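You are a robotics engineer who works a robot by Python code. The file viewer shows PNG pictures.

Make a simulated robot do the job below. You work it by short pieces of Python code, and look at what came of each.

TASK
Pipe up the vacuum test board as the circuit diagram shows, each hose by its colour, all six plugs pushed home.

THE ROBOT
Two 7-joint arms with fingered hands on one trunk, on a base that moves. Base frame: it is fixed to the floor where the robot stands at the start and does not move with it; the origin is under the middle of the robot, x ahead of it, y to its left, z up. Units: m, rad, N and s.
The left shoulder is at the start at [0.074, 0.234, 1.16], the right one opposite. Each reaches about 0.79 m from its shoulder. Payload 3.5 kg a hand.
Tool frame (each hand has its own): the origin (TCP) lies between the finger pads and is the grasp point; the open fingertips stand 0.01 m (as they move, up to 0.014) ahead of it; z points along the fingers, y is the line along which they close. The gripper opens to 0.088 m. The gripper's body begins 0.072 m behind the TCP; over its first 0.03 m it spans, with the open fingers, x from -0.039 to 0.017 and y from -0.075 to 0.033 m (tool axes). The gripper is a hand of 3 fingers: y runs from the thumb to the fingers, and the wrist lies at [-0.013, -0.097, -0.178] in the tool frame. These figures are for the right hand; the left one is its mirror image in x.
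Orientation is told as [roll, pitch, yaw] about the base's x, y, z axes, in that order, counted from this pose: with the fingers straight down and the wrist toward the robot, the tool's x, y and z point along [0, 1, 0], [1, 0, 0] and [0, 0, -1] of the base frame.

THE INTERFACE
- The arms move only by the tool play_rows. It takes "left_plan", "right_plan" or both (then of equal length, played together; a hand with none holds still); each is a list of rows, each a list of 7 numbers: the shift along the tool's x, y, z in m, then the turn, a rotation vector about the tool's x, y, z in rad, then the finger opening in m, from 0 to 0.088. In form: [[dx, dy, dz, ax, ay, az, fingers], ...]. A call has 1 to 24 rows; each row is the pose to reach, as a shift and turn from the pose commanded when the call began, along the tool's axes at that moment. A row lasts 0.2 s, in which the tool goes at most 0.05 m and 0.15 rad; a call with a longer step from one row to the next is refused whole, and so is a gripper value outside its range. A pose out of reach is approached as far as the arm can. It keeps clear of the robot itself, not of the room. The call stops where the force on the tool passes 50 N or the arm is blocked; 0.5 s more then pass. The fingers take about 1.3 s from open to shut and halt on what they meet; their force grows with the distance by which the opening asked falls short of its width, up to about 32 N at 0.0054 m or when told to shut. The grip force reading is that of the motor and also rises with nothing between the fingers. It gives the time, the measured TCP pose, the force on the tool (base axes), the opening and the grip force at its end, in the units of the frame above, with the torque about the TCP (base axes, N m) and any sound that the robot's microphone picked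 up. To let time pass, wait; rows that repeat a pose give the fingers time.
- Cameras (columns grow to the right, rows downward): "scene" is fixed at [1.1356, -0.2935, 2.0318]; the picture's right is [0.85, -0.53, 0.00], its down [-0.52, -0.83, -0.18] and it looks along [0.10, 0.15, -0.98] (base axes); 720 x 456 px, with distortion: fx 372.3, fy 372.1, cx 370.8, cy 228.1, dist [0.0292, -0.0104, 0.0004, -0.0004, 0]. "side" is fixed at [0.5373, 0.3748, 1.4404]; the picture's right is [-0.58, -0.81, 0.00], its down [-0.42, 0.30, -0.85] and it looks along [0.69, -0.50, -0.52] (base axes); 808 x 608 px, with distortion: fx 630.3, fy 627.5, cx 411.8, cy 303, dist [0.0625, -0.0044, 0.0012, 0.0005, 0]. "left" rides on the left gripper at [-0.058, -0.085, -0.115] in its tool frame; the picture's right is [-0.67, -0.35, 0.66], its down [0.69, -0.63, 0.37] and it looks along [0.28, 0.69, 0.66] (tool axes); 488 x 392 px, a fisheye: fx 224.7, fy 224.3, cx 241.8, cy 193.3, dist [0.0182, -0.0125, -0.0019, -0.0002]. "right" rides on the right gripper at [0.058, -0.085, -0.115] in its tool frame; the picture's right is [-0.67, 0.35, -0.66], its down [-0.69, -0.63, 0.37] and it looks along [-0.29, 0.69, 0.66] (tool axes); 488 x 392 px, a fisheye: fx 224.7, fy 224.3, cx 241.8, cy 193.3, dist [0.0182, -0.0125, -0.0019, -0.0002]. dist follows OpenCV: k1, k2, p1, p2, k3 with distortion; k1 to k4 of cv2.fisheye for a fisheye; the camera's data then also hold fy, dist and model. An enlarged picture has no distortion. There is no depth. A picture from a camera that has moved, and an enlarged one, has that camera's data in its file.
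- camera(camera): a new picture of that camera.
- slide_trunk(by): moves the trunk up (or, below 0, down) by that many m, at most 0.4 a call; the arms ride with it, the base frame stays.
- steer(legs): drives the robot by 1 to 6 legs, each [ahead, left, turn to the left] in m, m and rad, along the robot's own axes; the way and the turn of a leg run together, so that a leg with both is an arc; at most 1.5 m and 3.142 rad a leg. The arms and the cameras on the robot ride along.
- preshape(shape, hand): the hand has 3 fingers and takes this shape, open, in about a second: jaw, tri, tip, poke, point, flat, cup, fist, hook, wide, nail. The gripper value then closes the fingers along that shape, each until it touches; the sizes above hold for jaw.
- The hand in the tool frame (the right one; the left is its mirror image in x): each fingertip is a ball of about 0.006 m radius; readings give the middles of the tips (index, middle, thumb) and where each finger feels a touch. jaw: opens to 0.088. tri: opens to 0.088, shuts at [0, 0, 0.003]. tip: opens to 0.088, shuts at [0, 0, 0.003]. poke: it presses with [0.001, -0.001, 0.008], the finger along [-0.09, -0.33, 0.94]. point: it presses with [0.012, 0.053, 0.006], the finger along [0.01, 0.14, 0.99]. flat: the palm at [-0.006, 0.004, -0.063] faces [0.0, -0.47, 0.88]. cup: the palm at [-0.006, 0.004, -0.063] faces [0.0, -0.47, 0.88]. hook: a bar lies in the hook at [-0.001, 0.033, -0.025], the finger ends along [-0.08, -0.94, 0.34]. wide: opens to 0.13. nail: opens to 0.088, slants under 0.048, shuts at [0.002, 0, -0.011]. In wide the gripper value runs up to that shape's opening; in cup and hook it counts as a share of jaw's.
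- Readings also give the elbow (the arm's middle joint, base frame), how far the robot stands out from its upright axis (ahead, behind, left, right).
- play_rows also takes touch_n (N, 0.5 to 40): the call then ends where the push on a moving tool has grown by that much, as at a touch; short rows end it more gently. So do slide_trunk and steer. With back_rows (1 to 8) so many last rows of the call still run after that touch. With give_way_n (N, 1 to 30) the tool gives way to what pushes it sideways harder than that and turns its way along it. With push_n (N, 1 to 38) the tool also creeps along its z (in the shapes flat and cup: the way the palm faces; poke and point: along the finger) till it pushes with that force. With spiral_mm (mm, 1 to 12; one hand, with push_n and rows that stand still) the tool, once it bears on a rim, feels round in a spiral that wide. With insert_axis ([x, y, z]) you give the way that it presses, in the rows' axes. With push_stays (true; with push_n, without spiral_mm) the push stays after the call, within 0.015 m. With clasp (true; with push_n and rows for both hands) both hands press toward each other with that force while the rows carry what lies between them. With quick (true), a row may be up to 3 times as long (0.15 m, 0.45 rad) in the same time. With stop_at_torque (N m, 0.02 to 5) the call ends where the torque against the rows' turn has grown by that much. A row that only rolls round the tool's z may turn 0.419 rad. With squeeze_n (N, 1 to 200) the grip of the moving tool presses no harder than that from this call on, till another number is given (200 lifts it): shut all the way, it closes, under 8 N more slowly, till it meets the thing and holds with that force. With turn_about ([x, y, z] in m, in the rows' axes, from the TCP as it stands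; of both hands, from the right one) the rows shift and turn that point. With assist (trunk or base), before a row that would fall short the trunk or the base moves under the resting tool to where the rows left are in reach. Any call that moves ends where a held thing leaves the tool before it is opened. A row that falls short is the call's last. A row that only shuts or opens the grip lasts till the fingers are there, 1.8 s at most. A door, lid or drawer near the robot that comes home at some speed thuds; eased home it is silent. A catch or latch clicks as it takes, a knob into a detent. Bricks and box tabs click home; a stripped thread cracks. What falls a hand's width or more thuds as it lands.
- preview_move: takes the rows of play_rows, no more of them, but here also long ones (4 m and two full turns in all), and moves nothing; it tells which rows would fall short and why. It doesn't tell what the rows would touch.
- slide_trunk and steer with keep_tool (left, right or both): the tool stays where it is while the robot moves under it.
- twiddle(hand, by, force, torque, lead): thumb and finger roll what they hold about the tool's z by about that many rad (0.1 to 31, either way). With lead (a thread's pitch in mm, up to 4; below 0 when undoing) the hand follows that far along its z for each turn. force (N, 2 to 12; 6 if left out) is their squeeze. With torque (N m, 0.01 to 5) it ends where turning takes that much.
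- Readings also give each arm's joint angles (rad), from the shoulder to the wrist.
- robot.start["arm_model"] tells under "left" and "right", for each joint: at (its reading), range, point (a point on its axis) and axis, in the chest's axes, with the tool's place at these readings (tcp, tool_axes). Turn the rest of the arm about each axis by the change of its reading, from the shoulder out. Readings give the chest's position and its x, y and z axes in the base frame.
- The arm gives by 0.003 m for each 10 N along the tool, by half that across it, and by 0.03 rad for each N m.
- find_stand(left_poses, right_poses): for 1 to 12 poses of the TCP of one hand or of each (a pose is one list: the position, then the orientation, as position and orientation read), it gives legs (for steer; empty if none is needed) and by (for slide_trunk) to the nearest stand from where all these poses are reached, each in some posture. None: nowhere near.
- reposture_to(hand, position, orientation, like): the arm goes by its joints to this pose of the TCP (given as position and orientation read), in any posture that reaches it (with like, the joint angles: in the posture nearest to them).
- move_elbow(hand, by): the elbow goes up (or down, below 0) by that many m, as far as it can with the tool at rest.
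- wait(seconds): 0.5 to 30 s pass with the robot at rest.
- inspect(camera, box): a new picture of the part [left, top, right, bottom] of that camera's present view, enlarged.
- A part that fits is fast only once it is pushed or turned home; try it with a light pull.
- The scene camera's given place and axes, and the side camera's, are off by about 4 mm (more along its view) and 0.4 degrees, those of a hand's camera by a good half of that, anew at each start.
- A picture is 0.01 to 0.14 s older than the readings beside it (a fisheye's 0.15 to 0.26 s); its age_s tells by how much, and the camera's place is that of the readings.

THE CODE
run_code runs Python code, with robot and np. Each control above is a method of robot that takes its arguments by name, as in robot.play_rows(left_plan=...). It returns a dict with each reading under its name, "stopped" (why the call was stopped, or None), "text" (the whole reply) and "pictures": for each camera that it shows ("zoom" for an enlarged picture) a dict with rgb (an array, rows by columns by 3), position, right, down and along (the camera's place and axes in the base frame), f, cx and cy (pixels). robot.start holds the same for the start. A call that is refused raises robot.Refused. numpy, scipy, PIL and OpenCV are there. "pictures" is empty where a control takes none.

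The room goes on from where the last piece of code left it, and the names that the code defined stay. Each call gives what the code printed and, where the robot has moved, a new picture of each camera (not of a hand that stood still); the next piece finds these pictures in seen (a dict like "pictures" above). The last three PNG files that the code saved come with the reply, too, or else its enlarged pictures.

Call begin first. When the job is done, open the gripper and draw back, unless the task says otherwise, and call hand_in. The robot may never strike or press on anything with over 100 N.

Request:
begin()

```text
The code runs in /workdir/runs/start0.
time: 0.0
left_position: [0.5174, 0.2138, 1.1551]
left_orientation: [-0.001, 0.002, 0.001]
left_force: [-0.1, -1.0, 0.3]
left_torque: [-0.04, 0.02, 0.0]
left_gripper_width: 0.0878
left_grip_force: 0.0
left_shape: jaw
left_fingertips: [[-0.0056, 0.0493, 0.0017], [0.0092, 0.0493, 0.0032], [-0.0003, -0.0498, 0.0013]]
left_joint angles: [1.59, 1.255, -0.829, 1.913, 1.979, -1.965, 1.635]
left_elbow: [0.2764, 0.4492, 1.2243]
right_position: [0.4387, -0.1585, 1.076]
right_orientation: [0.0, 0.002, 0.001]
right_force: [-0.3, 0.2, -0.2]
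right_torque: [-0.03, 0.04, 0.01]
right_gripper_width: 0.0874
right_grip_force: 0.1
right_shape: jaw
right_fingertips: [[0.0048, 0.0499, 0.0016], [-0.0091, 0.0499, 0.0028], [0.0, -0.0498, 0.0013]]
right_joint angles: [1.737, 1.306, -1.18, 2.325, 1.836, -1.777, 2.002]
right_elbow: [0.266, -0.45, 1.2471]
trunk travel left (down, up): [-0.225, 0.23]
robot x, y, heading: [-0.0016, 0.0002, 0.003]
stands out: [0.582, 0.23, 0.52, 0.514]
chest position: [0.0156, -0.0002, 1.1478]
chest axes: [[0.9897, 0.0, -0.1429], [0.0, 1.0, -0.0001], [0.1429, 0.0001, 0.9897]]
at 0 s; pictures: scene, right, left, side
```

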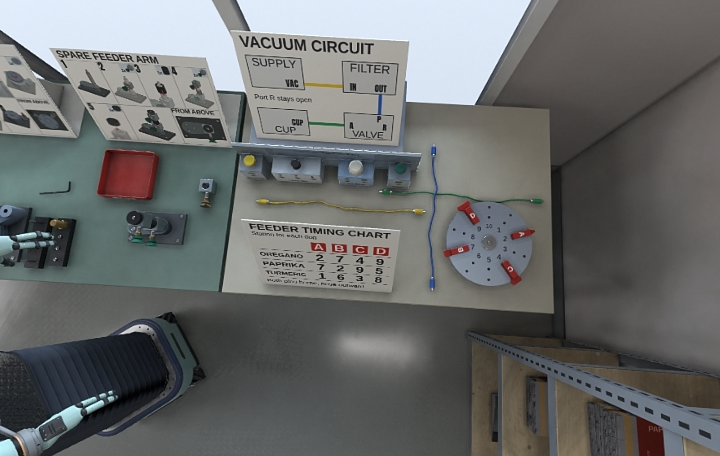

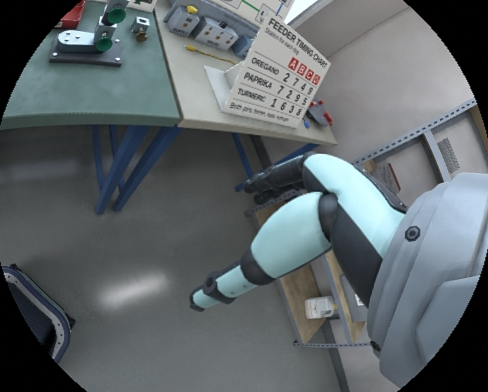

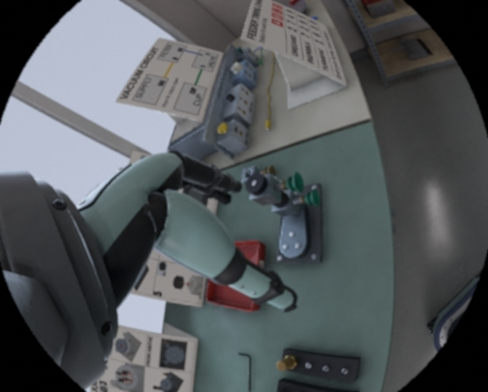

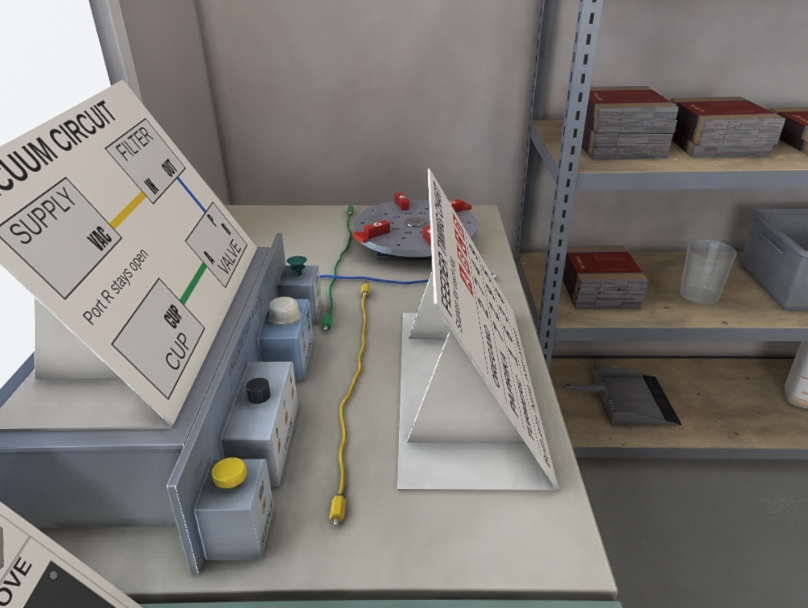

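```python
print(robot.start.keys())
print(robot.start['arm_model'])
for k,v in robot.start['pictures'].items():
    print(k,{a:(b if a!='rgb' else b.shape) for a,b in v.items()})
r=robot.inspect(camera='scene',box=[220,20,420,150])
r=robot.inspect(camera='scene',box=[225,135,445,235])
r=robot.inspect(camera='scene',box=[370,130,560,300])
print(r['text']); print({a:(b if a!='rgb' else b.shape) for a,b in r['pictures']['zoom'].items()})
```

```text
dict_keys(['stopped', 'text', 'time', 'left_position', 'left_orientation', 'left_force', 'left_torque', 'left_gripper_width', 'left_grip_force', 'left_shape', 'left_fingertips', 'left_joint angles', 'left_elbow', 'right_position', 'right_orientation', 'right_force', 'right_torque', 'right_gripper_width', 'right_grip_force', 'right_shape', 'right_fingertips', 'right_joint angles', 'right_elbow', 'trunk travel left (down, up)', 'robot x, y, heading', 'stands out', 'chest position', 'chest axes', 'pictures', 'arm_model'])
{'left': {'at': [1.59069, 1.25489, -0.82868, 1.91358, 1.98008, -1.96594, 1.63485], 'range': [[-1.15192, 2.96706], [-0.40143, 2.56563], [-2.56563, 2.56563], [0.03491, 2.51327], [-2.86234, 2.86234], [-2.86234, 2.86234], [-3.00197, 3.00197]], 'point': [[0.0362, 0.1729, 0.0008], [0.0561, 0.2343, 0.0203], [0.1082, 0.3044, 0.0433], [0.2467, 0.4504, 0.1122], [0.3009, 0.3892, 0.1624], [0.3705, 0.2268, 0.2433], [0.4096, 0.2268, 0.2047]], 'axis': [[0.0009, -0.9553, -0.2956], [-0.0228, -0.2956, 0.9551], [-0.5768, -0.7764, -0.2541], [0.5687, -0.1584, -0.8072], [-0.3584, 0.8356, -0.4164], [-0.9634, 0.0546, -0.2626], [-0.7109, -0.0004, 0.7033]], 'slides': [False, False, False, False, False, False, False], 'tcp': [0.4921, 0.2141, 0.0814], 'tool_axes': [[-0.0009, 1.0, -0.0003], [0.9895, 0.0009, 0.1445], [0.1445, -0.0001, -0.9895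]]}, 'right': {'at': [1.7373, 1.30498, -1.18002, 2.32425, 1.83556, -1.77657, 2.00224], 'range': [[-1.15192, 2.96706], [-0.40143, 2.56563], [-2.56563, 2.56563], [0.03491, 2.51327], [-2.86234, 2.86234], [-2.86234, 2.86234], [-3.00197, 3.00197]], 'point': [[0.0362, -0.1731, 0.0008], [0.0558, -0.2337, 0.023], [0.1035, -0.3041, 0.0534], [0.2351, -0.4506, 0.134], [0.2742, -0.3644, 0.1493], [0.304, -0.1723, 0.1525], [0.3431, -0.1723, 0.1139]], 'axis': [[-0.0009, -0.9554, 0.2954], [0.1688, -0.2913, -0.9416], [0.5277, -0.7802, 0.336], [-0.4731, 0.0585, 0.8791], [0.1535, 0.988, 0.0168], [0.909, 0.3615, 0.2074], [0.7108, -0.0003, -0.7034]], 'slides': [False, False, False, False, False, False, False], 'tcp': [0.4256, -0.1597, -0.0094], 'tool_axes': [[0.0006, 1.0, 0.0002], [0.9895, -0.0007, 0.1444], [0.1444, 0.0001, -0.9895]]}}
scene {'position': array([ 1.1356, -0.2935,  2.0318]), 'right': array([ 0.8464, -0.5325,  0.    ]), 'down': array([-0.5238, -0.8327, -0.1795]), 'along': array([ 0.0956,  0.1519, -0.9838]), 'f': 372.3, 'cx': 370.8, 'cy': 228.1, 'fy': 372.1, 'dist': array([ 0.0292, -0.0104,  0.0004, -0.0004,  0.    ]), 'model': 'radial', 'age_s': 0.098, 'rgb': (456, 720, 3)}
right {'position': array([ 0.3543, -0.1001,  1.1903]), 'right': array([ 0.3505, -0.6686,  0.6559]), 'down': array([-0.6303, -0.6863, -0.3629]), 'along': array([ 0.6928, -0.2862, -0.6619]), 'f': 224.7, 'cx': 241.8, 'cy': 193.3, 'fy': 224.3, 'dist': array([ 0.0182, -0.0125, -0.0019, -0.0002]), 'model': 'fisheye', 'age_s': 0.233, 'rgb': (392, 488, 3)}
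left {'position': array([0.4321, 0.1554, 1.2703]), 'right': array([-0.3505, -0.6706, -0.6538]), 'down': array([-0.6306,  0.6851, -0.3645]), 'along': array([ 0.6924,  0.2845, -0.6631]), 'f': 224.7, 'cx': 241.8, 'cy': 193.3, 'fy': 224.3, 'dist': array([ 0.0182, -0.0125, -0.0019, -0.0002]), 'model': 'fisheye', 'age_s': 0.197, 'rgb': (392, 488, 3)}
side {'position': array([0.5373, 0.3748, 1.4404]), 'right': array([-0.5849, -0.8111,  0.    ]), 'down': array([-0.4218,  0.3042, -0.8541]), 'along': array([ 0.6928, -0.4996, -0.5201]), 'f': 630.3, 'cx': 411.8, 'cy': 303.0, 'fy': 627.5, 'dist': array([ 0.0625, -0.0044,  0.0012,  0.0005,  0.    ]), 'model': 'radial', 'age_s': 0.114, 'rgb': (608, 808, 3)}
2.69 times; it has an f, cx and cy of its own
{'position': array([ 1.1356, -0.2935,  2.0318]), 'right': array([ 0.8464, -0.5325,  0.    ]), 'down': array([-0.5238, -0.8327, -0.1795]), 'along': array([ 0.0956,  0.1519, -0.9838]), 'f': 1000.7, 'cx': 108.3, 'cy': 263.2, 'age_s': 0.098, 'rgb': (456, 720, 3)}
at 0 s; pictures: 002_zoom.png, 003_zoom.png, 004_zoom.png
```

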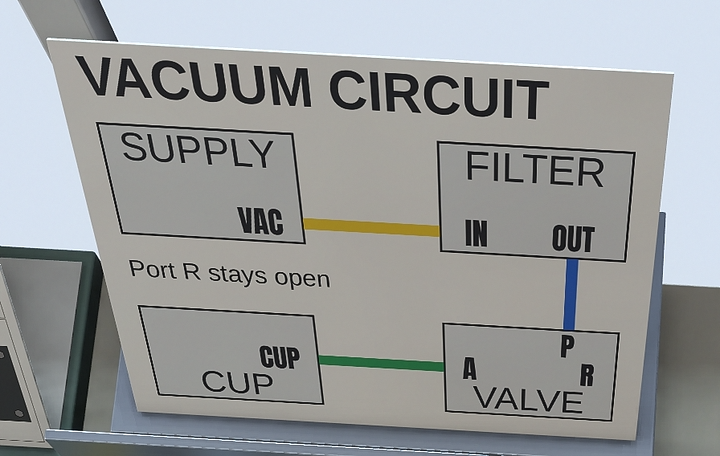

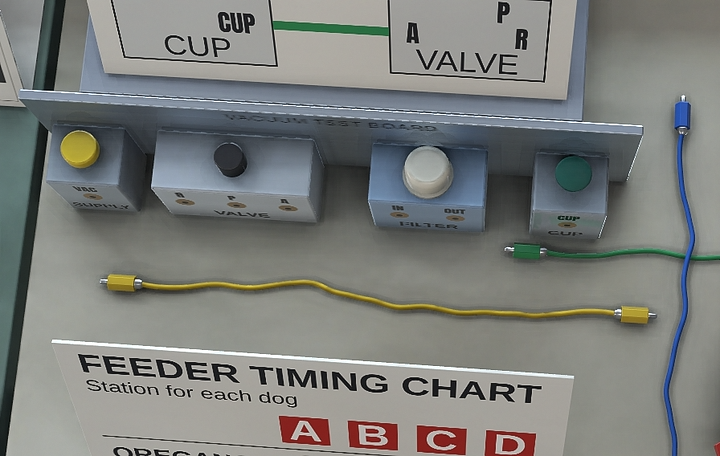

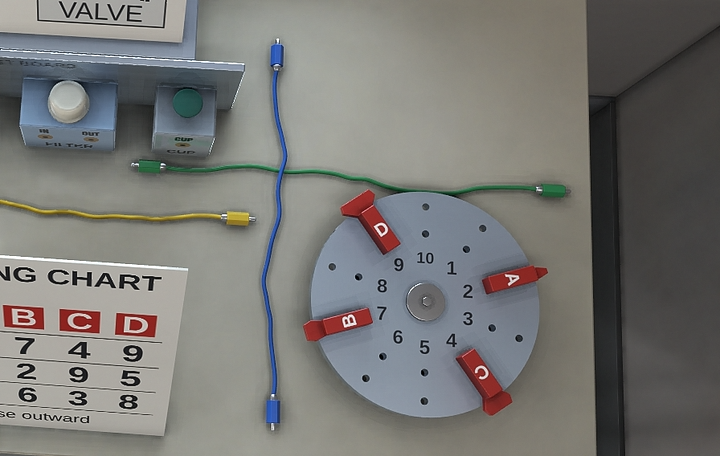

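```python
Z={}
Z['a']=robot.inspect(camera='scene',box=[230,145,330,210])['pictures']['zoom']
Z['b']=robot.inspect(camera='scene',box=[325,150,440,222])['pictures']['zoom']
Z['c']=robot.inspect(camera='side',box=[150,380,400,580])['pictures']['zoom']
```

```text
at 0 s; pictures: 005_zoom.png, 006_zoom.png, 007_zoom.png
```

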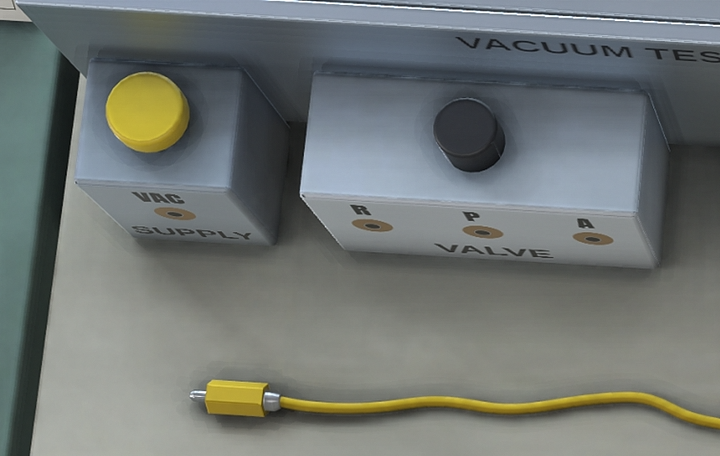

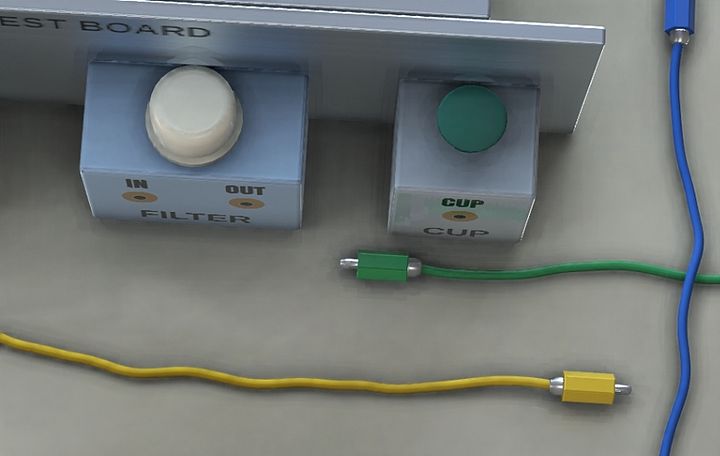

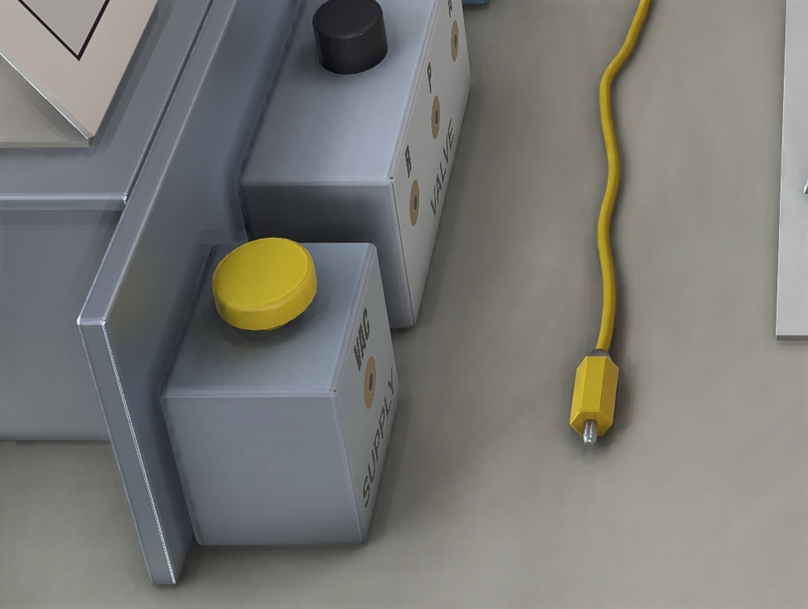

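```python
Z['d']=robot.inspect(camera='side',box=[240,230,420,390])['pictures']['zoom']
Z['e']=robot.inspect(camera='side',box=[300,160,540,350])['pictures']['zoom']
Z['f']=robot.inspect(camera='right',box=[150,0,340,140])['pictures']['zoom']
```

```text
at 0 s; pictures: 008_zoom.png, 009_zoom.png, 010_zoom.png
```

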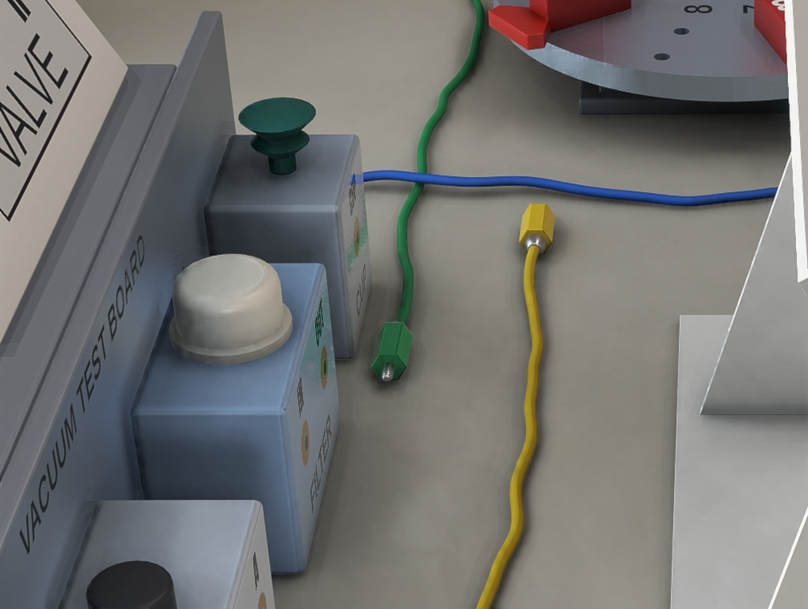

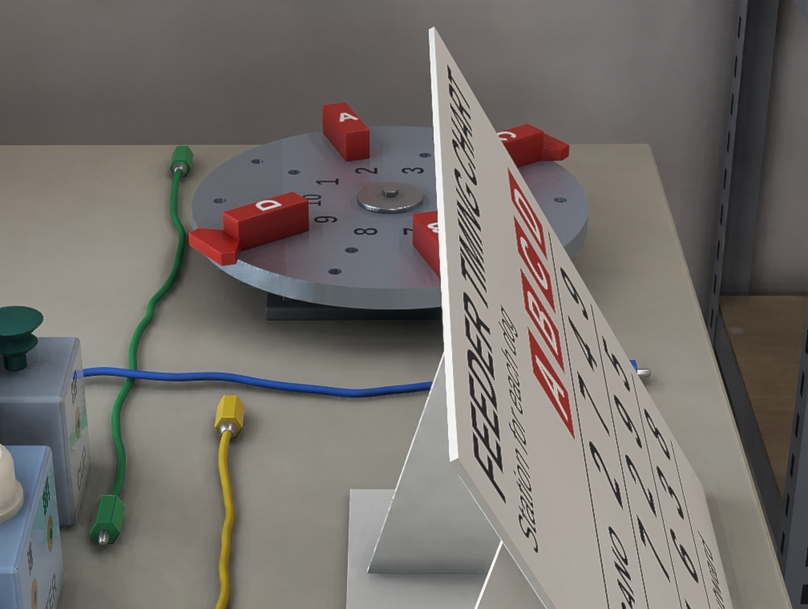

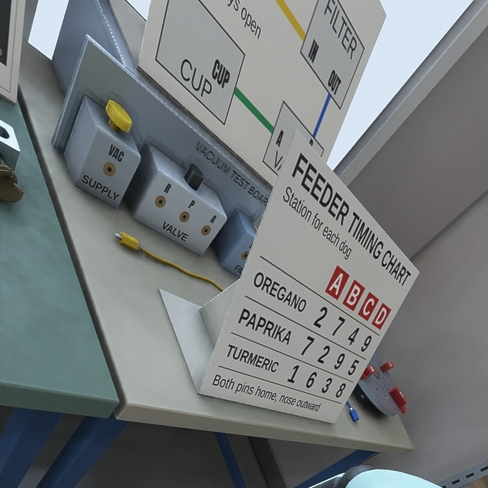

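```python
import cv2
from PIL import Image, ImageDraw
from scipy.spatial.transform import Rotation as Rot
np.set_printoptions(precision=4,suppress=True,linewidth=150)
def Kof(p): return np.array([[p['f'],0,p['cx']],[0,p.get('fy',p['f']),p['cy']],[0,0,1.]])
def Rc(p): return np.array([p['right'],p['down'],p['along']]).T
def ray(p,u,v):
    pt=np.array([[[u,v]]],float)
    if p.get('model')=='fisheye': n=cv2.fisheye.undistortPoints(pt,Kof(p),np.array(p['dist'],float))[0,0]
    elif p.get('dist') is not None: n=cv2.undistortPoints(pt,Kof(p),np.array(p['dist'],float))[0,0]
    else: n=np.array([(u-p['cx'])/p['f'],(v-p['cy'])/p.get('fy',p['f'])])
    d=Rc(p)@np.array([n[0],n[1],1]); return np.array(p['position'],float),d/np.linalg.norm(d)
def proj(p,X):
    X=np.atleast_2d(np.array(X,float)); c=(X-p['position'])@Rc(p)
    if p.get('model')=='fisheye':
        th=np.arctan2(np.hypot(c[:,0],c[:,1]),c[:,2]);k=p['dist'];td=th*(1+k[0]*th**2+k[1]*th**4+k[2]*th**6+k[3]*th**8)
        ph=np.arctan2(c[:,1],c[:,0]); return np.stack([p['cx']+p['f']*td*np.cos(ph),p['cy']+p['fy']*td*np.sin(ph)],1).squeeze()
    d=np.array(p['dist'],float) if p.get('dist') is not None else np.zeros(5)
    return cv2.projectPoints(c,np.zeros(3),np.zeros(3),Kof(p),d)[0].squeeze()
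def tri(*obs):
    A=np.zeros((3,3));b=np.zeros(3);rs=[]
    for p,u,v in obs:
        o,d=ray(p,u,v);M=np.eye(3)-np.outer(d,d);A+=M;b+=M@o;rs.append((o,M))
    X=np.linalg.solve(A,b);return X,[round(float(np.linalg.norm(M@(X-o))),4) for o,M in rs]
def onz(p,u,v,z):
    o,d=ray(p,u,v);return o+d*(z-o[2])/d[2]
S0=robot.start['pictures']
P={}
P['VAC']=tri((Z['a'],175,214),(Z['c'],371,382),(Z['f'],109,169))
P['R']=tri((Z['a'],372,226),(Z['c'],415,203),(Z['f'],160,201))
P['P']=tri((Z['a'],483,232),(Z['c'],436,117),(Z['f'],184,216))
P['A']=tri((Z['a'],592,239),(Z['c'],455,41),(Z['f'],206,230))
P['IN']=tri((Z['b'],140,197),(Z['d'],306,443))
P['OUT']=tri((Z['b'],246,203),(Z['d'],325,367))
P['CUP']=tri((Z['b'],459,216),(Z['d'],357,238))
P['y1tip']=tri((Z['a'],191,395),(Z['c'],589,440))
P['y1back']=tri((Z['a'],280,402),(Z['c'],602,350))
P['g1tip']=tri((Z['b'],341,263),(Z['d'],387,377))
P['y2back']=tri((Z['b'],550,385),(Z['d'],534,249))
P['supcorner_bot']=tri((Z['a'],135,237),(Z['c'],364,544))
P['supcorner_top']=tri((Z['a'],77,183),(Z['c'],336,394))
P['chartTL']=tri((S0['scene'],241,219),(S0['side'],435,303))
P['chartTR']=tri((S0['scene'],400,230),(S0['side'],429,169))
P['chartBL']=tri((S0['scene'],265,283),(S0['side'],557,489))
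P['diagTR']=tri((S0['scene'],409,41),(S0['side'],122,80))
P['diagBL']=tri((S0['scene'],257,138),(S0['side'],172,426))
P['boardTL']=tri((S0['scene'],231,143),(S0['side'],168,484))
P['boardTR']=tri((S0['scene'],421,153),(S0['side'],280,233))
P['tableFR']=tri((S0['scene'],554,313),(S0['side'],498,206))
P['tableFL']=tri((S0['scene'],222,292),(S0['side'],617,594))
for k,v in P.items(): print(k,v)
```

```text
VAC (array([1.0201, 0.2262, 0.8922]), [0.0015, 0.0019, 0.0019])
R (array([1.0932, 0.1738, 0.8927]), [0.0016, 0.0022, 0.0023])
P (array([1.1343, 0.1445, 0.8929]), [0.0018, 0.0023, 0.0026])
A (array([1.1747, 0.115 , 0.8933]), [0.0015, 0.0026, 0.0025])
IN (array([1.2642, 0.0512, 0.8895]), [0.0008, 0.0008])
OUT (array([1.3081, 0.0195, 0.89  ]), [0.0009, 0.0009])
CUP (array([ 1.3965, -0.0436,  0.8886]), [0.0008, 0.0008])
y1tip (array([0.9807, 0.1619, 0.8525]), [0.0009, 0.0009])
y1back (array([1.0142, 0.1366, 0.8536]), [0.0009, 0.0009])
g1tip (array([ 1.3388, -0.024 ,  0.8513]), [0.0008, 0.0008])
y2back (array([ 1.3956, -0.1368,  0.8508]), [0.0006, 0.0006])
supcorner_bot (array([0.9946, 0.2467, 0.8439]), [0.0009, 0.0009])
supcorner_top (array([0.9942, 0.2466, 0.9223]), [0.0009, 0.0009])
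chartTL (array([0.961 , 0.0413, 1.1125]), [0.0006, 0.0006])
chartTR (array([ 1.2839, -0.1952,  1.1116]), [0.0009, 0.0009])
chartBL (array([ 0.8746, -0.083 ,  0.846 ]), [0.0019, 0.0019])
diagTR (array([1.5276, 0.1601, 1.2417]), [0.0003, 0.0003])
diagBL (array([1.096 , 0.2833, 0.9792]), [0.0006, 0.0006])
boardTL (array([1.0222, 0.3116, 0.9758]), [0.0, 0.0])
boardTR (array([ 1.4839, -0.0211,  0.9762]), [0.0044, 0.0044])
tableFR (array([ 1.5883, -0.6405,  0.8396]), [0.0024, 0.0024])
tableFL (array([ 0.7465, -0.0343,  0.84  ]), [0.0015, 0.0015])
at 0 s; pictures: none, as the robot has not moved
```

```python
pts=np.array([P[k][0] for k in ['VAC','R','P','A','IN','OUT','CUP']])
dd=np.linalg.svd(pts[:,:2]-pts[:,:2].mean(0))[2][0]; dd*=np.sign(dd[0]); TH=np.arctan2(dd[1],dd[0]); print(np.degrees(TH))
RB=Rot.from_euler('z',TH).as_matrix(); OB=np.array([*P['VAC'][0][:2],0])
def toB(X): return (np.array(X)-OB)@RB
def toW(X): return np.array(X)@RB.T+OB
for k,v in P.items(): print(k,toB(v[0]))
sc=S0['scene']; sd=S0['side']
for n,(u,v) in dict(y1=(262,202),y2=(419,211),g1=(386,191),g2=(537,201),b1=(433.5,150),b2=(432.5,283),disc=(488,243)).items(): print(n,toB(onz(sc,u,v,0.851)))
for n,(u,v) in dict(baseL=(398,489),baseR=(403,313),chBL=(557,489)).items(): print(n,toB(onz(sd,u,v,0.845)))
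for n,(u,v,z) in dict(shelf_foot=(470,335,0.0),shelf_b=(472,450,0.),shelf_1=(500,352,0.5),base1=(203,375,0.05),base2=(170,313,0.2)).items(): print(n,toB(onz(sc,u,v,z)))
print('robot',toB([0,0,0]))
print('shelfpost',toB(tri((sc,650,410),(sd,590,10))[0]),tri((sc,650,410),(sd,590,10))[1])
Z['g']=robot.inspect(camera='scene',box=[0,290,240,456])['pictures']['zoom']
Z['h']=robot.inspect(camera='scene',box=[430,290,720,456])['pictures']['zoom']
```

```text
-35.652699126163704
VAC [0.     0.     0.8922]
R [ 0.0899 -0.0001  0.8927]
P [0.1404 0.0002 0.8929]
A [ 0.1904 -0.0003  0.8933]
IN [ 0.3003 -0.      0.8895]
OUT [ 0.3545 -0.0001  0.89  ]
CUP [0.4631 0.0001 0.8886]
y1tip [ 0.0055 -0.0753  0.8525]
y1back [ 0.0474 -0.0763  0.8536]
g1tip [ 0.4048 -0.0176  0.8513]
y2back [ 0.5167 -0.0761  0.8508]
supcorner_bot [-0.0327  0.0017  0.8439]
supcorner_top [-0.0329  0.0014  0.9223]
chartTL [ 0.0598 -0.1847  1.1125]
chartTR [ 0.46   -0.1887  1.1116]
chartBL [ 0.062  -0.3362  0.846 ]
diagTR [0.4509 0.2421 1.2417]
diagBL [0.0284 0.0905 0.9792]
boardTL [-0.0481  0.0705  0.9758]
boardTR [0.521  0.0693 0.9762]
tableFR [ 0.9669 -0.3731  0.8396]
tableFL [-0.0705 -0.3712  0.84  ]
y1 [ 0.0249 -0.0752  0.851 ]
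y2 [ 0.5367 -0.0741  0.851 ]
g1 [ 0.426  -0.0133  0.851 ]
g2 [ 0.9176 -0.0177  0.851 ]
b1 [0.577  0.1381 0.851 ]
b2 [ 0.5875 -0.303   0.851 ]
disc [ 0.7602 -0.1655  0.851 ]
baseL [ 0.062  -0.1453  0.845 ]
baseR [ 0.4647 -0.1475  0.845 ]
chBL [ 0.0626 -0.3383  0.845 ]
shelf_foot [ 0.9289 -0.5231  0.    ]
shelf_b [ 0.9431 -1.0705  0.    ]
shelf_1 [ 0.9155 -0.5383  0.5   ]
base1 [-0.4173 -0.7907  0.05  ]
base2 [-0.5521 -0.4893  0.2   ]
robot [-0.6971 -0.7784  0.    ]
shelfpost [ 0.9307 -0.5267  1.2758] [0.0037, 0.0037]
at 0 s; pictures: 011_zoom.png, 012_zoom.png
```

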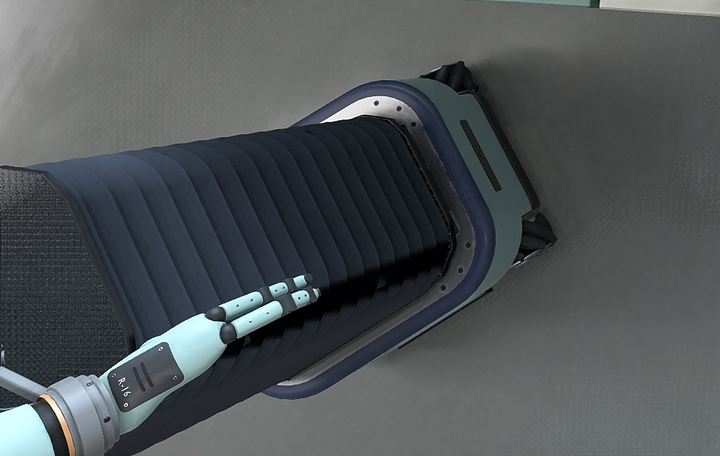

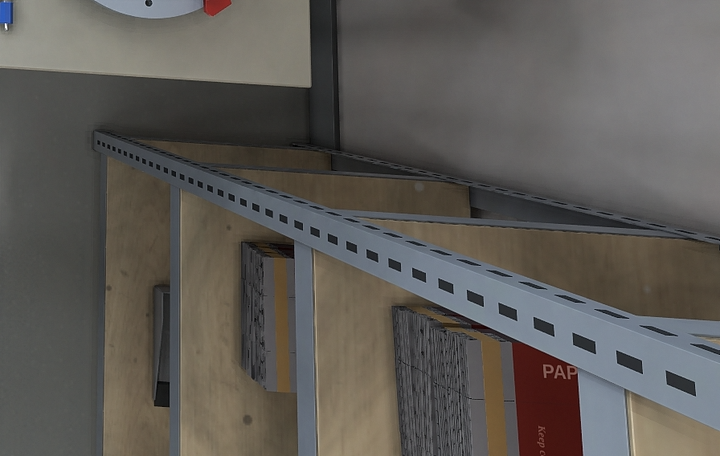

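```python
R0=np.array([[0,1,0],[1,0,0],[0,0,-1.]]).T
def ori2R(o): return Rot.from_euler('xyz',o).as_matrix()@R0
def R2ori(R): return Rot.from_matrix(R@R0.T).as_euler('xyz')
ST={}
def upd(r):
    for k,v in r.items():
        if k not in('pictures','text'): ST[k]=v
    return r
upd(robot.start)
def pose(h): return toB(ST[h+'_position']),RB.T@ori2R(ST[h+'_orientation'])
def rb():
    x,y,t=ST['robot x, y, heading']; return toB([x,y,0])[:2],t-TH-np.pi/2
r=upd(robot.slide_trunk(by=0.2)); print(r['text'])
def drive_to(a,b,hd=0.):
    x,y,t=ST['robot x, y, heading']; W=toW([a,b,0]); d=W[:2]-[x,y]
    return [float(np.cos(t)*d[0]+np.sin(t)*d[1]),float(-np.sin(t)*d[0]+np.cos(t)*d[1]),0.]
r=upd(robot.steer(legs=[[0,0,float(TH+np.pi/2-ST['robot x, y, heading'][2])]])); print(r['stopped'],rb())
r=upd(robot.steer(legs=[drive_to(0.22,-0.76)])); print(r['text'],rb())
```

```text
time: 2.9
left_position: [0.5176, 0.214, 1.3529]
left_orientation: [-0.004, -0.001, 0.0]
left_force: [-0.1, -0.2, 0.1]
left_torque: [-0.01, 0.01, 0.02]
left_gripper_width: 0.0878
left_grip_force: 0.1
left_shape: jaw
left_fingertips: [[-0.0056, 0.0493, 0.0017], [0.0092, 0.0493, 0.0032], [-0.0003, -0.0498, 0.0013]]
left_joint angles: [1.599, 1.196, -1.086, 1.756, 1.885, -1.721, 1.463]
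left_elbow: [0.2401, 0.4375, 1.4551]
right_position: [0.4403, -0.1592, 1.2734]
right_orientation: [0.001, -0.001, 0.0]
right_force: [-0.2, 0.4, 0.2]
right_torque: [-0.01, -0.01, -0.01]
right_gripper_width: 0.0875
right_grip_force: 0.1
right_shape: jaw
right_fingertips: [[0.0048, 0.0499, 0.0016], [-0.0091, 0.0499, 0.0028], [0.0, -0.0498, 0.0013]]
right_joint angles: [1.641, 1.22, -1.302, 2.175, 1.724, -1.634, 1.869]
right_elbow: [0.2375, -0.4385, 1.4595]
trunk travel left (down, up): [-0.425, 0.03]
robot x, y, heading: [-0.0016, 0.0002, 0.003]
stands out: [0.582, 0.23, 0.504, 0.506]
chest position: [-0.0263, -0.0001, 1.3519]
chest axes: [[1.0, 0.0, -0.0053], [0.0, 1.0, -0.0001], [0.0053, 0.0001, 1.0]]
None (array([-0.6944, -0.7802]), np.float64(0.01846066017956538))
time: 11.1
left_position: [0.8793, 0.0264, 1.3557]
left_orientation: [-0.001, 0.0, 0.963]
left_force: [0.9, -0.8, 0.7]
left_torque: [0.01, 0.02, 0.03]
left_gripper_width: 0.0878
left_grip_force: 0.0
left_shape: jaw
left_fingertips: [[-0.0056, 0.0493, 0.0017], [0.0092, 0.0493, 0.0032], [-0.0003, -0.0498, 0.0013]]
left_joint angles: [1.602, 1.194, -1.086, 1.752, 1.887, -1.724, 1.463]
left_elbow: [0.5352, -0.0744, 1.4528]
right_position: [1.1416, -0.2524, 1.275]
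right_orientation: [0.0, 0.0, 0.961]
right_force: [0.3, 0.4, 0.1]
right_torque: [0.0, 0.01, 0.0]
right_gripper_width: 0.0875
right_grip_force: 0.0
right_shape: jaw
right_fingertips: [[0.0048, 0.0499, 0.0016], [-0.0091, 0.0499, 0.0028], [0.0, -0.0498, 0.0013]]
right_joint angles: [1.644, 1.218, -1.302, 2.173, 1.73, -1.635, 1.869]
right_elbow: [1.2551, -0.5776, 1.4615]
trunk travel left (down, up): [-0.425, 0.029]
robot x, y, heading: [0.7576, -0.5176, 0.963]
stands out: [0.583, 0.246, 0.502, 0.507]
chest position: [0.7439, -0.543, 1.3514]
chest axes: [[0.5713, 0.8207, -0.0054], [-0.8207, 0.5713, 0.0008], [0.0038, 0.0039, 1.0]] (array([ 0.2202, -0.7574]), np.float64(0.014460660179565377))
at 11 s; pictures: scene, right, left, side
```

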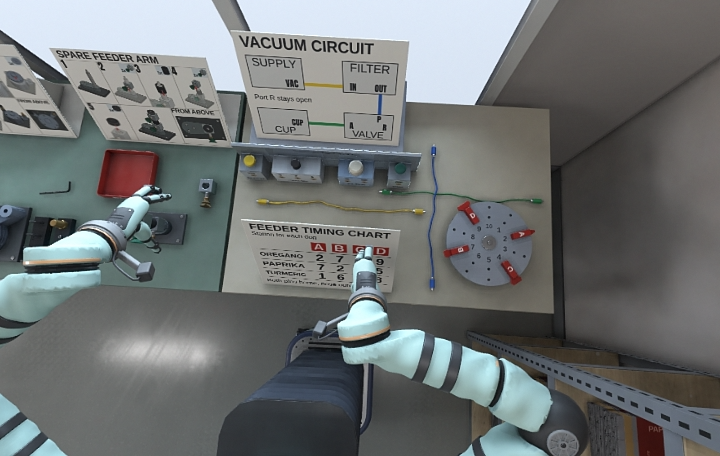

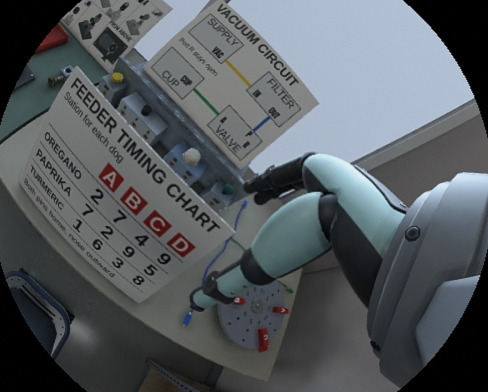

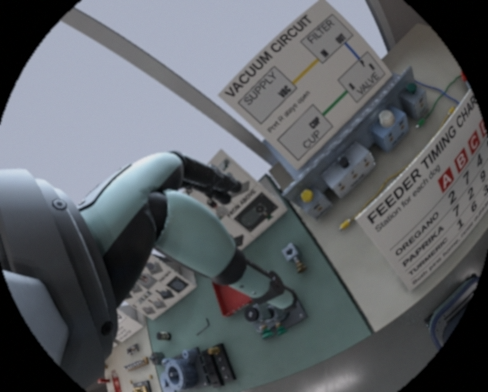

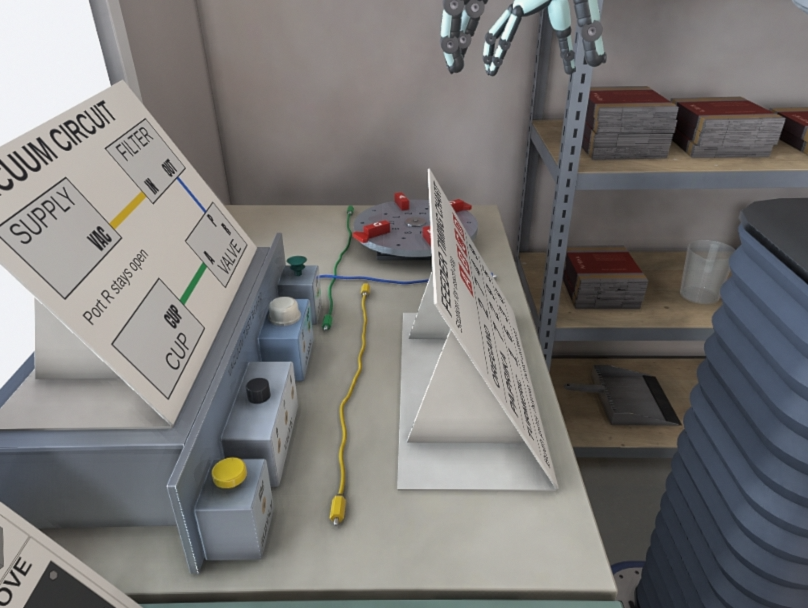

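```python
sc=seen['scene'];sd=seen['side']
X,e=tri((sc,358,420),(sd,742,207));print(toB(X),e)
X,e=tri((sc,335,402),(sd,745,215));print(toB(X),e)
for z in (0.1,0.2,0.3): print(toB(onz(sc,320,322,z)))
AM=robot.start['arm_model']
def chest():
    return toB(ST['chest position']),RB.T@np.array(ST['chest axes']).T
def fk(h,q,ch=None):
    m=AM[h]; cp,cR=ch if ch is not None else chest()
    R=np.eye(3);t=np.zeros(3);J=[];Ax=[]
    for i in range(7):
        p=np.array(m['point'][i]);a=np.array(m['axis'][i]);a=a/np.linalg.norm(a)
        J.append(R@p+t);Ax.append(R@a)
        Ri=cv2.Rodrigues(a*(q[i]-m['at'][i]))[0]
        t=t+R@(p-Ri@p);R=R@Ri
    T=R@np.array(m['tcp'])+t; TR=R@np.array(m['tool_axes']).T
    return cR@T+cp,cR@TR,np.array(J)@cR.T+cp,np.array(Ax)@cR.T
im=Image.fromarray(sc['rgb']).resize((1440,912),Image.LANCZOS);dr=ImageDraw.Draw(im)
for h in('left','right'):
    T,TR,J,Ax=fk(h,ST[h+'_joint angles']);p,R=pose(h)
    print(h,T-p,Rot.from_matrix(R.T@TR).as_rotvec());print(J);print('in tool',(J[4:]-p)@R,Ax[6]@R)
    uv=proj(sc,toW(np.vstack([J,T])))*2
    dr.line([tuple(x) for x in uv],fill='red',width=2)
    for x in uv: dr.ellipse([x[0]-4,x[1]-4,x[0]+4,x[1]+4],outline='yellow')
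im.save('ov.png')
Image.fromarray(robot.inspect(camera='scene',box=[290,230,450,390])['pictures']['zoom']['rgb']).save('z1.png')
Image.fromarray(robot.inspect(camera='scene',box=[40,170,220,310])['pictures']['zoom']['rgb']).save('z2.png')
```

```text
[ 0.3848 -0.6421  1.0775] [0.0017, 0.0017]
[ 0.3256 -0.609   1.0901] [0.0049, 0.0049]
[ 0.1496 -0.4981  0.1   ]
[ 0.1624 -0.4907  0.2   ]
[ 0.1752 -0.4833  0.3   ]
left [ 0.0001 -0.0037  0.0022] [-0.0041 -0.0015 -0.0009]
[[ 0.0505 -0.7523  1.3521]
 [-0.0111 -0.7332  1.3718]
 [-0.0786 -0.6775  1.3943]
 [-0.2169 -0.5279  1.4552]
 [-0.1627 -0.4554  1.4867]
 [-0.0095 -0.346   1.5353]
 [-0.0099 -0.3128  1.4915]]
in tool [[ 0.1676 -0.2085 -0.1312]
 [ 0.0128 -0.1014 -0.1796]
 [ 0.0128 -0.0681 -0.1359]] [ 0.0006 -0.6051 -0.7962]
right [-0.0011 -0.0038  0.0019] [-0.0052  0.0009 -0.0026]
[[ 0.3965 -0.7474  1.3519]
 [ 0.4573 -0.7266  1.3721]
 [ 0.5239 -0.6709  1.3971]
 [ 0.6601 -0.5196  1.4589]
 [ 0.5786 -0.4694  1.4633]
 [ 0.3908 -0.4196  1.4542]
 [ 0.3903 -0.3863  1.4105]]
in tool [[-0.199  -0.1538 -0.1883]
 [-0.0119 -0.1016 -0.1792]
 [-0.0118 -0.0683 -0.1355]] [0.0023 0.6059 0.7955]
at 11 s; pictures: ov.png, z1.png, z2.png
```

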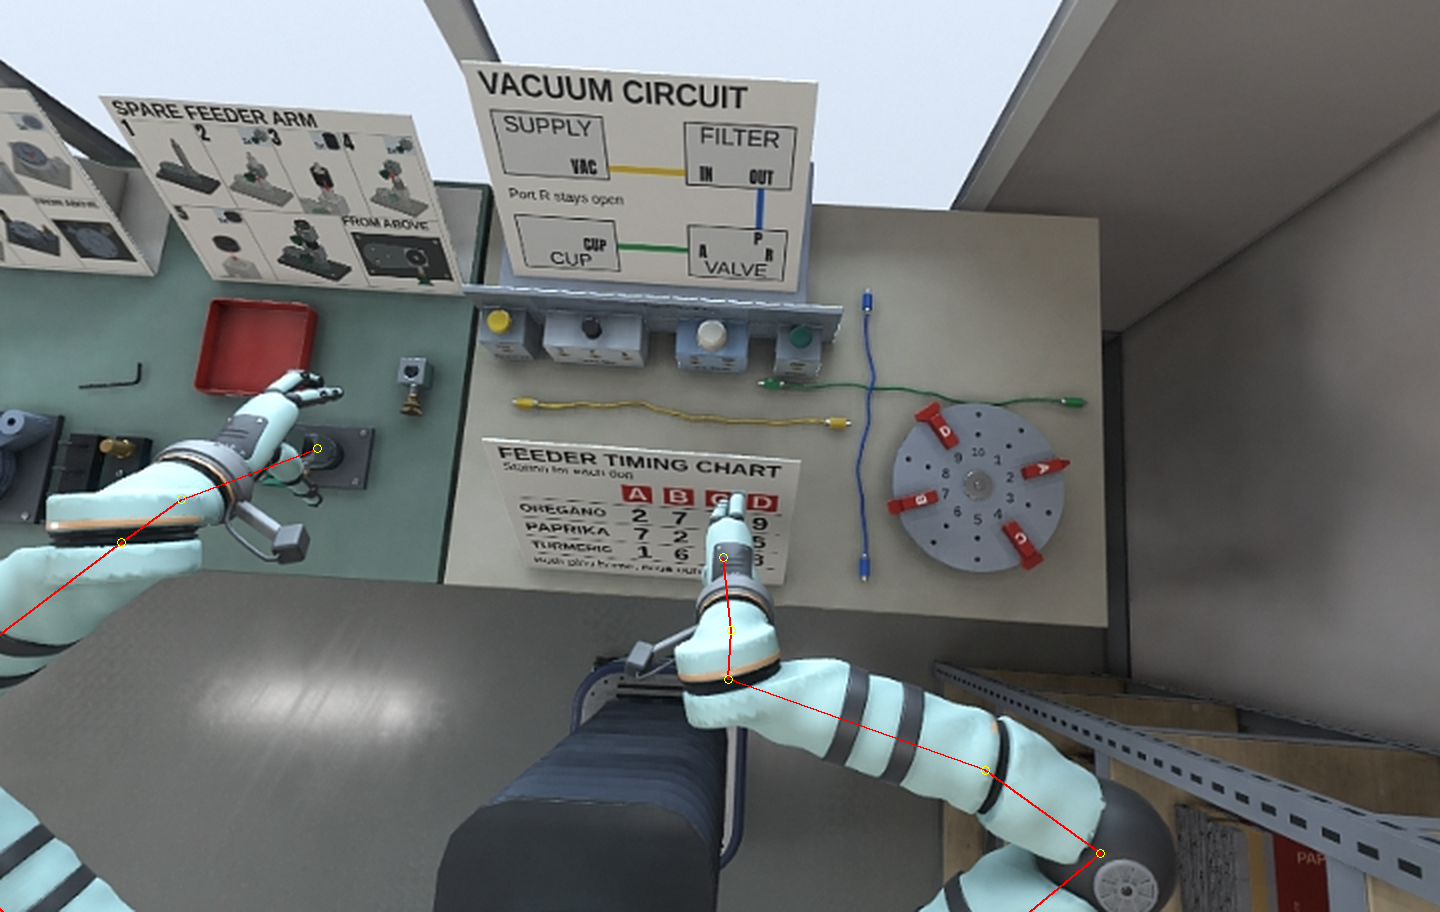

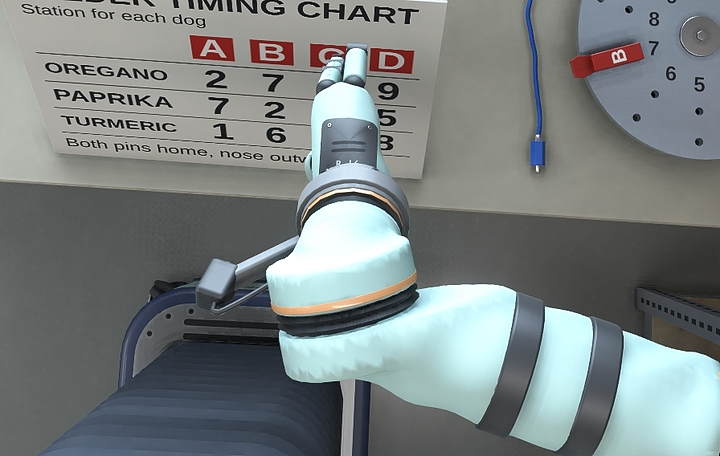

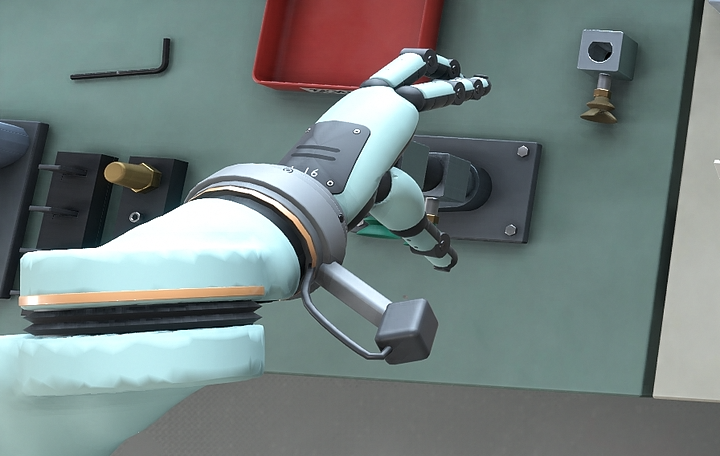

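```python
ZT=0.843
def box(lo,hi): lo=np.array(lo);hi=np.array(hi);return ((lo+hi)/2,np.eye(3),(hi-lo)/2)
def slab(a0,a1,p0,p1,t=0.003):
    p0=np.array(p0);p1=np.array(p1);d=p1-p0;L=np.linalg.norm(d);d=d/L
    return (np.array([(a0+a1)/2,*((p0+p1)/2)]),np.array([[1,0,0],[0,d[0],d[1]],[0,-d[1],d[0]]]).T,np.array([(a1-a0)/2,L/2,t]))
OBS=dict(chart=slab(0.058,0.464,(-0.337,0.846),(-0.185,1.114)),
 gus1=box([0.12,-0.33,0.84],[0.40,-0.19,0.93]),gus2=slab(0.12,0.40,(-0.155,0.846),(-0.235,1.02)),
 sup=box([-0.034,0,0.84],[0.034,0.06,0.923]),valve=box([0.058,0,0.84],[0.222,0.06,0.923]),filt=box([0.268,0,0.84],[0.387,0.06,0.923]),cup=box([0.43,0,0.84],[0.497,0.06,0.923]),
 k1=box([-0.018,0.012,0.92],[0.018,0.05,0.95]),k2=box([0.125,0.015,0.92],[0.155,0.045,0.95]),k3=box([0.302,0.006,0.92],[0.353,0.056,0.96]),k4=box([0.445,0.012,0.92],[0.48,0.05,0.955]),
 board=box([-0.05,0.058,0.84],[0.526,0.072,0.977]),back=box([-0.03,0.07,0.84],[0.48,0.3,0.977]),
 diag=slab(0.025,0.453,(0.09,0.979),(0.243,1.243)),disc=box([0.62,-0.29,0.84],[0.885,-0.04,0.905]),
 spare=box([-0.36,-0.26,0.84],[-0.17,-0.12,1.0]),part=box([-0.17,-0.11,0.84],[-0.11,-0.0,0.89]),
 sign2=slab(-0.55,-0.06,(0.09,0.846),(0.24,1.11)),shelf=box([0.92,-1.6,0],[1.4,-0.51,2]),wall=box([1.15,-2,0],[1.5,1,2]))
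def sdf(X,o):
    c,R,h=o;d=np.abs((X-c)@R)-h
    return np.linalg.norm(np.maximum(d,0),axis=1)+np.minimum(d.max(1),0)
def hand_sph(h):
    s=[[-0.012,-0.098,-0.178,0.047],[-0.012,-0.082,-0.157,0.045],[-0.012,-0.066,-0.136,0.042],[-0.012,-0.052,-0.115,0.038],[-0.008,-0.03,-0.09,0.028],[-0.006,-0.005,-0.07,0.024],
       [0.062,-0.092,-0.122,0.022],[0.035,-0.08,-0.122,0.012],[-0.004,0.025,-0.05,0.018],[0,-0.035,-0.05,0.016]]
    s=np.array(s)
    if h=='left': s[:,0]*=-1
    return s
def spheres(h,p,R,J=None):
    s=hand_sph(h);X=s[:,:3]@R.T+p;r=s[:,3];n=['hand%d'%i for i in range(len(r))]
    if J is not None:
        for a,b,k,rr,nm in((J[5],J[4],7,0.052,'fore'),(J[4],J[3],3,0.055,'elb'),(J[3],J[2],5,0.06,'upper')):
            X=np.vstack([X,np.linspace(a,b,k)]);r=np.r_[r,[rr]*k];n+=[nm+str(i) for i in range(k)]
    return X,r,n
def clear(h,p,R,J=None):
    X,r,n=spheres(h,p,R,J);best=(9,)
    for k,o in OBS.items():
        d=sdf(X,o)-r;i=d.argmin()
        if d[i]<best[0]: best=(round(float(d[i]),3),k,n[i])
    return best
def ik(h,p,R,q0,ch=None,it=60):
    q=np.array(q0,float);rg=np.array(AM[h]['range'])
    for i in range(it):
        T,TR,J,Ax=fk(h,q,ch);e=np.r_[p-T,0.3*cv2.Rodrigues(R@TR.T)[0].ravel()]
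        if np.linalg.norm(e)<3e-4: return q,True
        Jm=np.vstack([np.cross(Ax,T-J).T,0.3*Ax.T])
        dq=Jm.T@np.linalg.solve(Jm@Jm.T+2e-4*np.eye(6),e);dq*=min(1,0.4/np.abs(dq).max())
        q=np.clip(q+dq,rg[:,0]+0.04,rg[:,1]-0.04)
    return q,False
def Rtool(yaw,tilt=0,roll=0):
    # yaw (deg): 0 = tool y along +b, CCW positive. tilt about tool y, roll about tool x (deg)
    y=np.array([-np.sin(np.radians(yaw)),np.cos(np.radians(yaw)),0]);z=np.array([0,0,-1.]);x=np.cross(y,z)
    return np.array([x,y,z]).T@Rot.from_euler('XY',[roll,tilt],degrees=True).as_matrix()
def ang(R):
    y=R[:,1];yaw=np.degrees(np.arctan2(-y[0],y[1]));e=Rot.from_matrix(Rtool(yaw).T@R).as_euler('XYZ',degrees=True);return np.round([yaw,e[1],e[0]],2)
def chest_at(a,b,z=1.35,hd=0): return np.array([a,b-0.026,z]),Rot.from_euler('z',90+hd,degrees=True).as_matrix()
def sols(h,p,R,ch,n=25):
    rg=np.array(AM[h]['range']);out=[];rs=np.random.RandomState(0)
    for i in range(n):
        q0=np.array(ST[h+'_joint angles'])+(rs.randn(7)*np.array([.4,.4,.7,.4,1,1,1.5]) if i else 0)
        q,ok=ik(h,p,R,np.clip(q0,rg[:,0]+.1,rg[:,1]-.1),ch)
        if ok: out.append((clear(h,p,R,fk(h,q,ch)[2]),np.round(q,2),i))
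    return out
import time;t0=time.time()
for nm,h,p,R in [('y2 grasp','right',[0.537,-0.074,0.853],Rtool(0,0)),('IN','right',[0.30,-0.02,0.89],Rtool(90,0)),('IN t-15','right',[0.30,-0.02,0.89],Rtool(90,-15)),('P','right',[0.14,-0.02,0.89],Rtool(90,-10)),('y1 grasp','left',[0.025,-0.075,0.853],Rtool(0,0)),('VAC','left',[0,-0.02,0.89],Rtool(-90,10)),('bfar','right',[0.577,0.138,0.853],Rtool(90,0)),('bnear','right',[0.5875,-0.303,0.853],Rtool(-90,0))]:
    for cz,cb in((1.35,-0.64),(1.25,-0.64),(1.35,-0.58)):
        s=sols(h,np.array(p),R,chest_at(0.25,cb,cz),10)
        print(nm,cz,cb,'hand',clear(h,np.array(p),R),len(s),s[0] if s else None)
print(time.time()-t0)
print(robot.preview_move(right_plan=[[0,0.05,0,0,0,0,0.05]]))
```

```text
y2 grasp 1.35 -0.64 hand (0.048, 'cup', 'hand8') 10 ((0.046, 'chart', 'fore1'), array([ 0.92,  0.67, -1.57,  0.89,  0.86, -0.44,  1.21]), 0)
y2 grasp 1.25 -0.64 hand (0.048, 'cup', 'hand8') 10 ((0.047, 'chart', 'fore0'), array([ 0.99,  0.91, -1.43,  1.3 ,  0.96, -0.73,  1.25]), 0)
y2 grasp 1.35 -0.58 hand (0.048, 'cup', 'hand8') 10 ((0.047, 'chart', 'fore0'), array([ 0.82,  0.84, -1.5 ,  1.27,  0.56, -0.61,  1.55]), 0)
IN 1.35 -0.64 hand (-0.004, 'k3', 'hand5') 0 None
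IN 1.25 -0.64 hand (-0.004, 'k3', 'hand5') 0 None
IN 1.35 -0.58 hand (-0.004, 'k3', 'hand5') 0 None
IN t-15 1.35 -0.64 hand (0.014, 'k3', 'hand5') 0 None
IN t-15 1.25 -0.64 hand (0.014, 'k3', 'hand5') 0 None
IN t-15 1.35 -0.58 hand (0.014, 'k3', 'hand5') 10 ((-0.028, 'chart', 'fore5'), array([ 1.02,  0.18, -1.22,  0.41,  2.26, -0.87, -1.51]), 0)
P 1.35 -0.64 hand (0.012, 'valve', 'hand8') 0 None
P 1.25 -0.64 hand (0.012, 'valve', 'hand8') 0 None
P 1.35 -0.58 hand (0.012, 'valve', 'hand8') 0 None
y1 grasp 1.35 -0.64 hand (0.019, 'chart', 'hand0') 9 ((0.012, 'chart', 'fore1'), array([ 0.84,  0.56, -1.32,  0.93,  0.74, -0.65,  1.23]), 0)
y1 grasp 1.25 -0.64 hand (0.019, 'chart', 'hand0') 9 ((0.015, 'chart', 'fore0'), array([ 0.92,  0.78, -1.25,  1.33,  0.89, -0.94,  1.32]), 0)
y1 grasp 1.35 -0.58 hand (0.019, 'chart', 'hand0') 9 ((0.015, 'chart', 'fore0'), array([ 0.74,  0.72, -1.32,  1.29,  0.56, -0.81,  1.5 ]), 0)
VAC 1.35 -0.64 hand (0.012, 'sup', 'hand8') 0 None
VAC 1.25 -0.64 hand (0.012, 'sup', 'hand8') 0 None
VAC 1.35 -0.58 hand (0.012, 'sup', 'hand8') 0 None
bfar 1.35 -0.64 hand (0.054, 'back', 'hand8') 0 None
bfar 1.25 -0.64 hand (0.054, 'back', 'hand8') 0 None
bfar 1.35 -0.58 hand (0.054, 'back', 'hand8') 0 None
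bnear 1.35 -0.64 hand (0.001, 'disc', 'hand8') 9 ((0.001, 'disc', 'hand8'), array([ 0.16,  0.57, -0.63,  1.62,  0.84, -2.25,  2.96]), 0)
bnear 1.25 -0.64 hand (0.001, 'disc', 'hand8') 3 ((0.001, 'disc', 'hand8'), array([ 0.29,  0.8 , -0.7 ,  1.94,  1.57, -2.81, -2.75]), 3)
bnear 1.35 -0.58 hand (0.001, 'disc', 'hand8') 10 ((0.001, 'disc', 'hand8'), array([-0.04,  0.56, -0.56,  1.81,  0.75, -2.3 ,  2.96]), 0)
7.168087959289551
{'stopped': None, 'text': 'every row is in reach\nright fingertips at the last pose, as now bent (base frame): [[1.192, -0.168, 1.275], [1.204, -0.176, 1.274], [1.139, -0.252, 1.276]]', 'every row is in reach': '', 'right fingertips at the last pose, as now bent (base frame)': [[1.192, -0.168, 1.275], [1.204, -0.176, 1.274], [1.139, -0.252, 1.276]], 'pictures': {}}
at 11 s; pictures: scene, side
```

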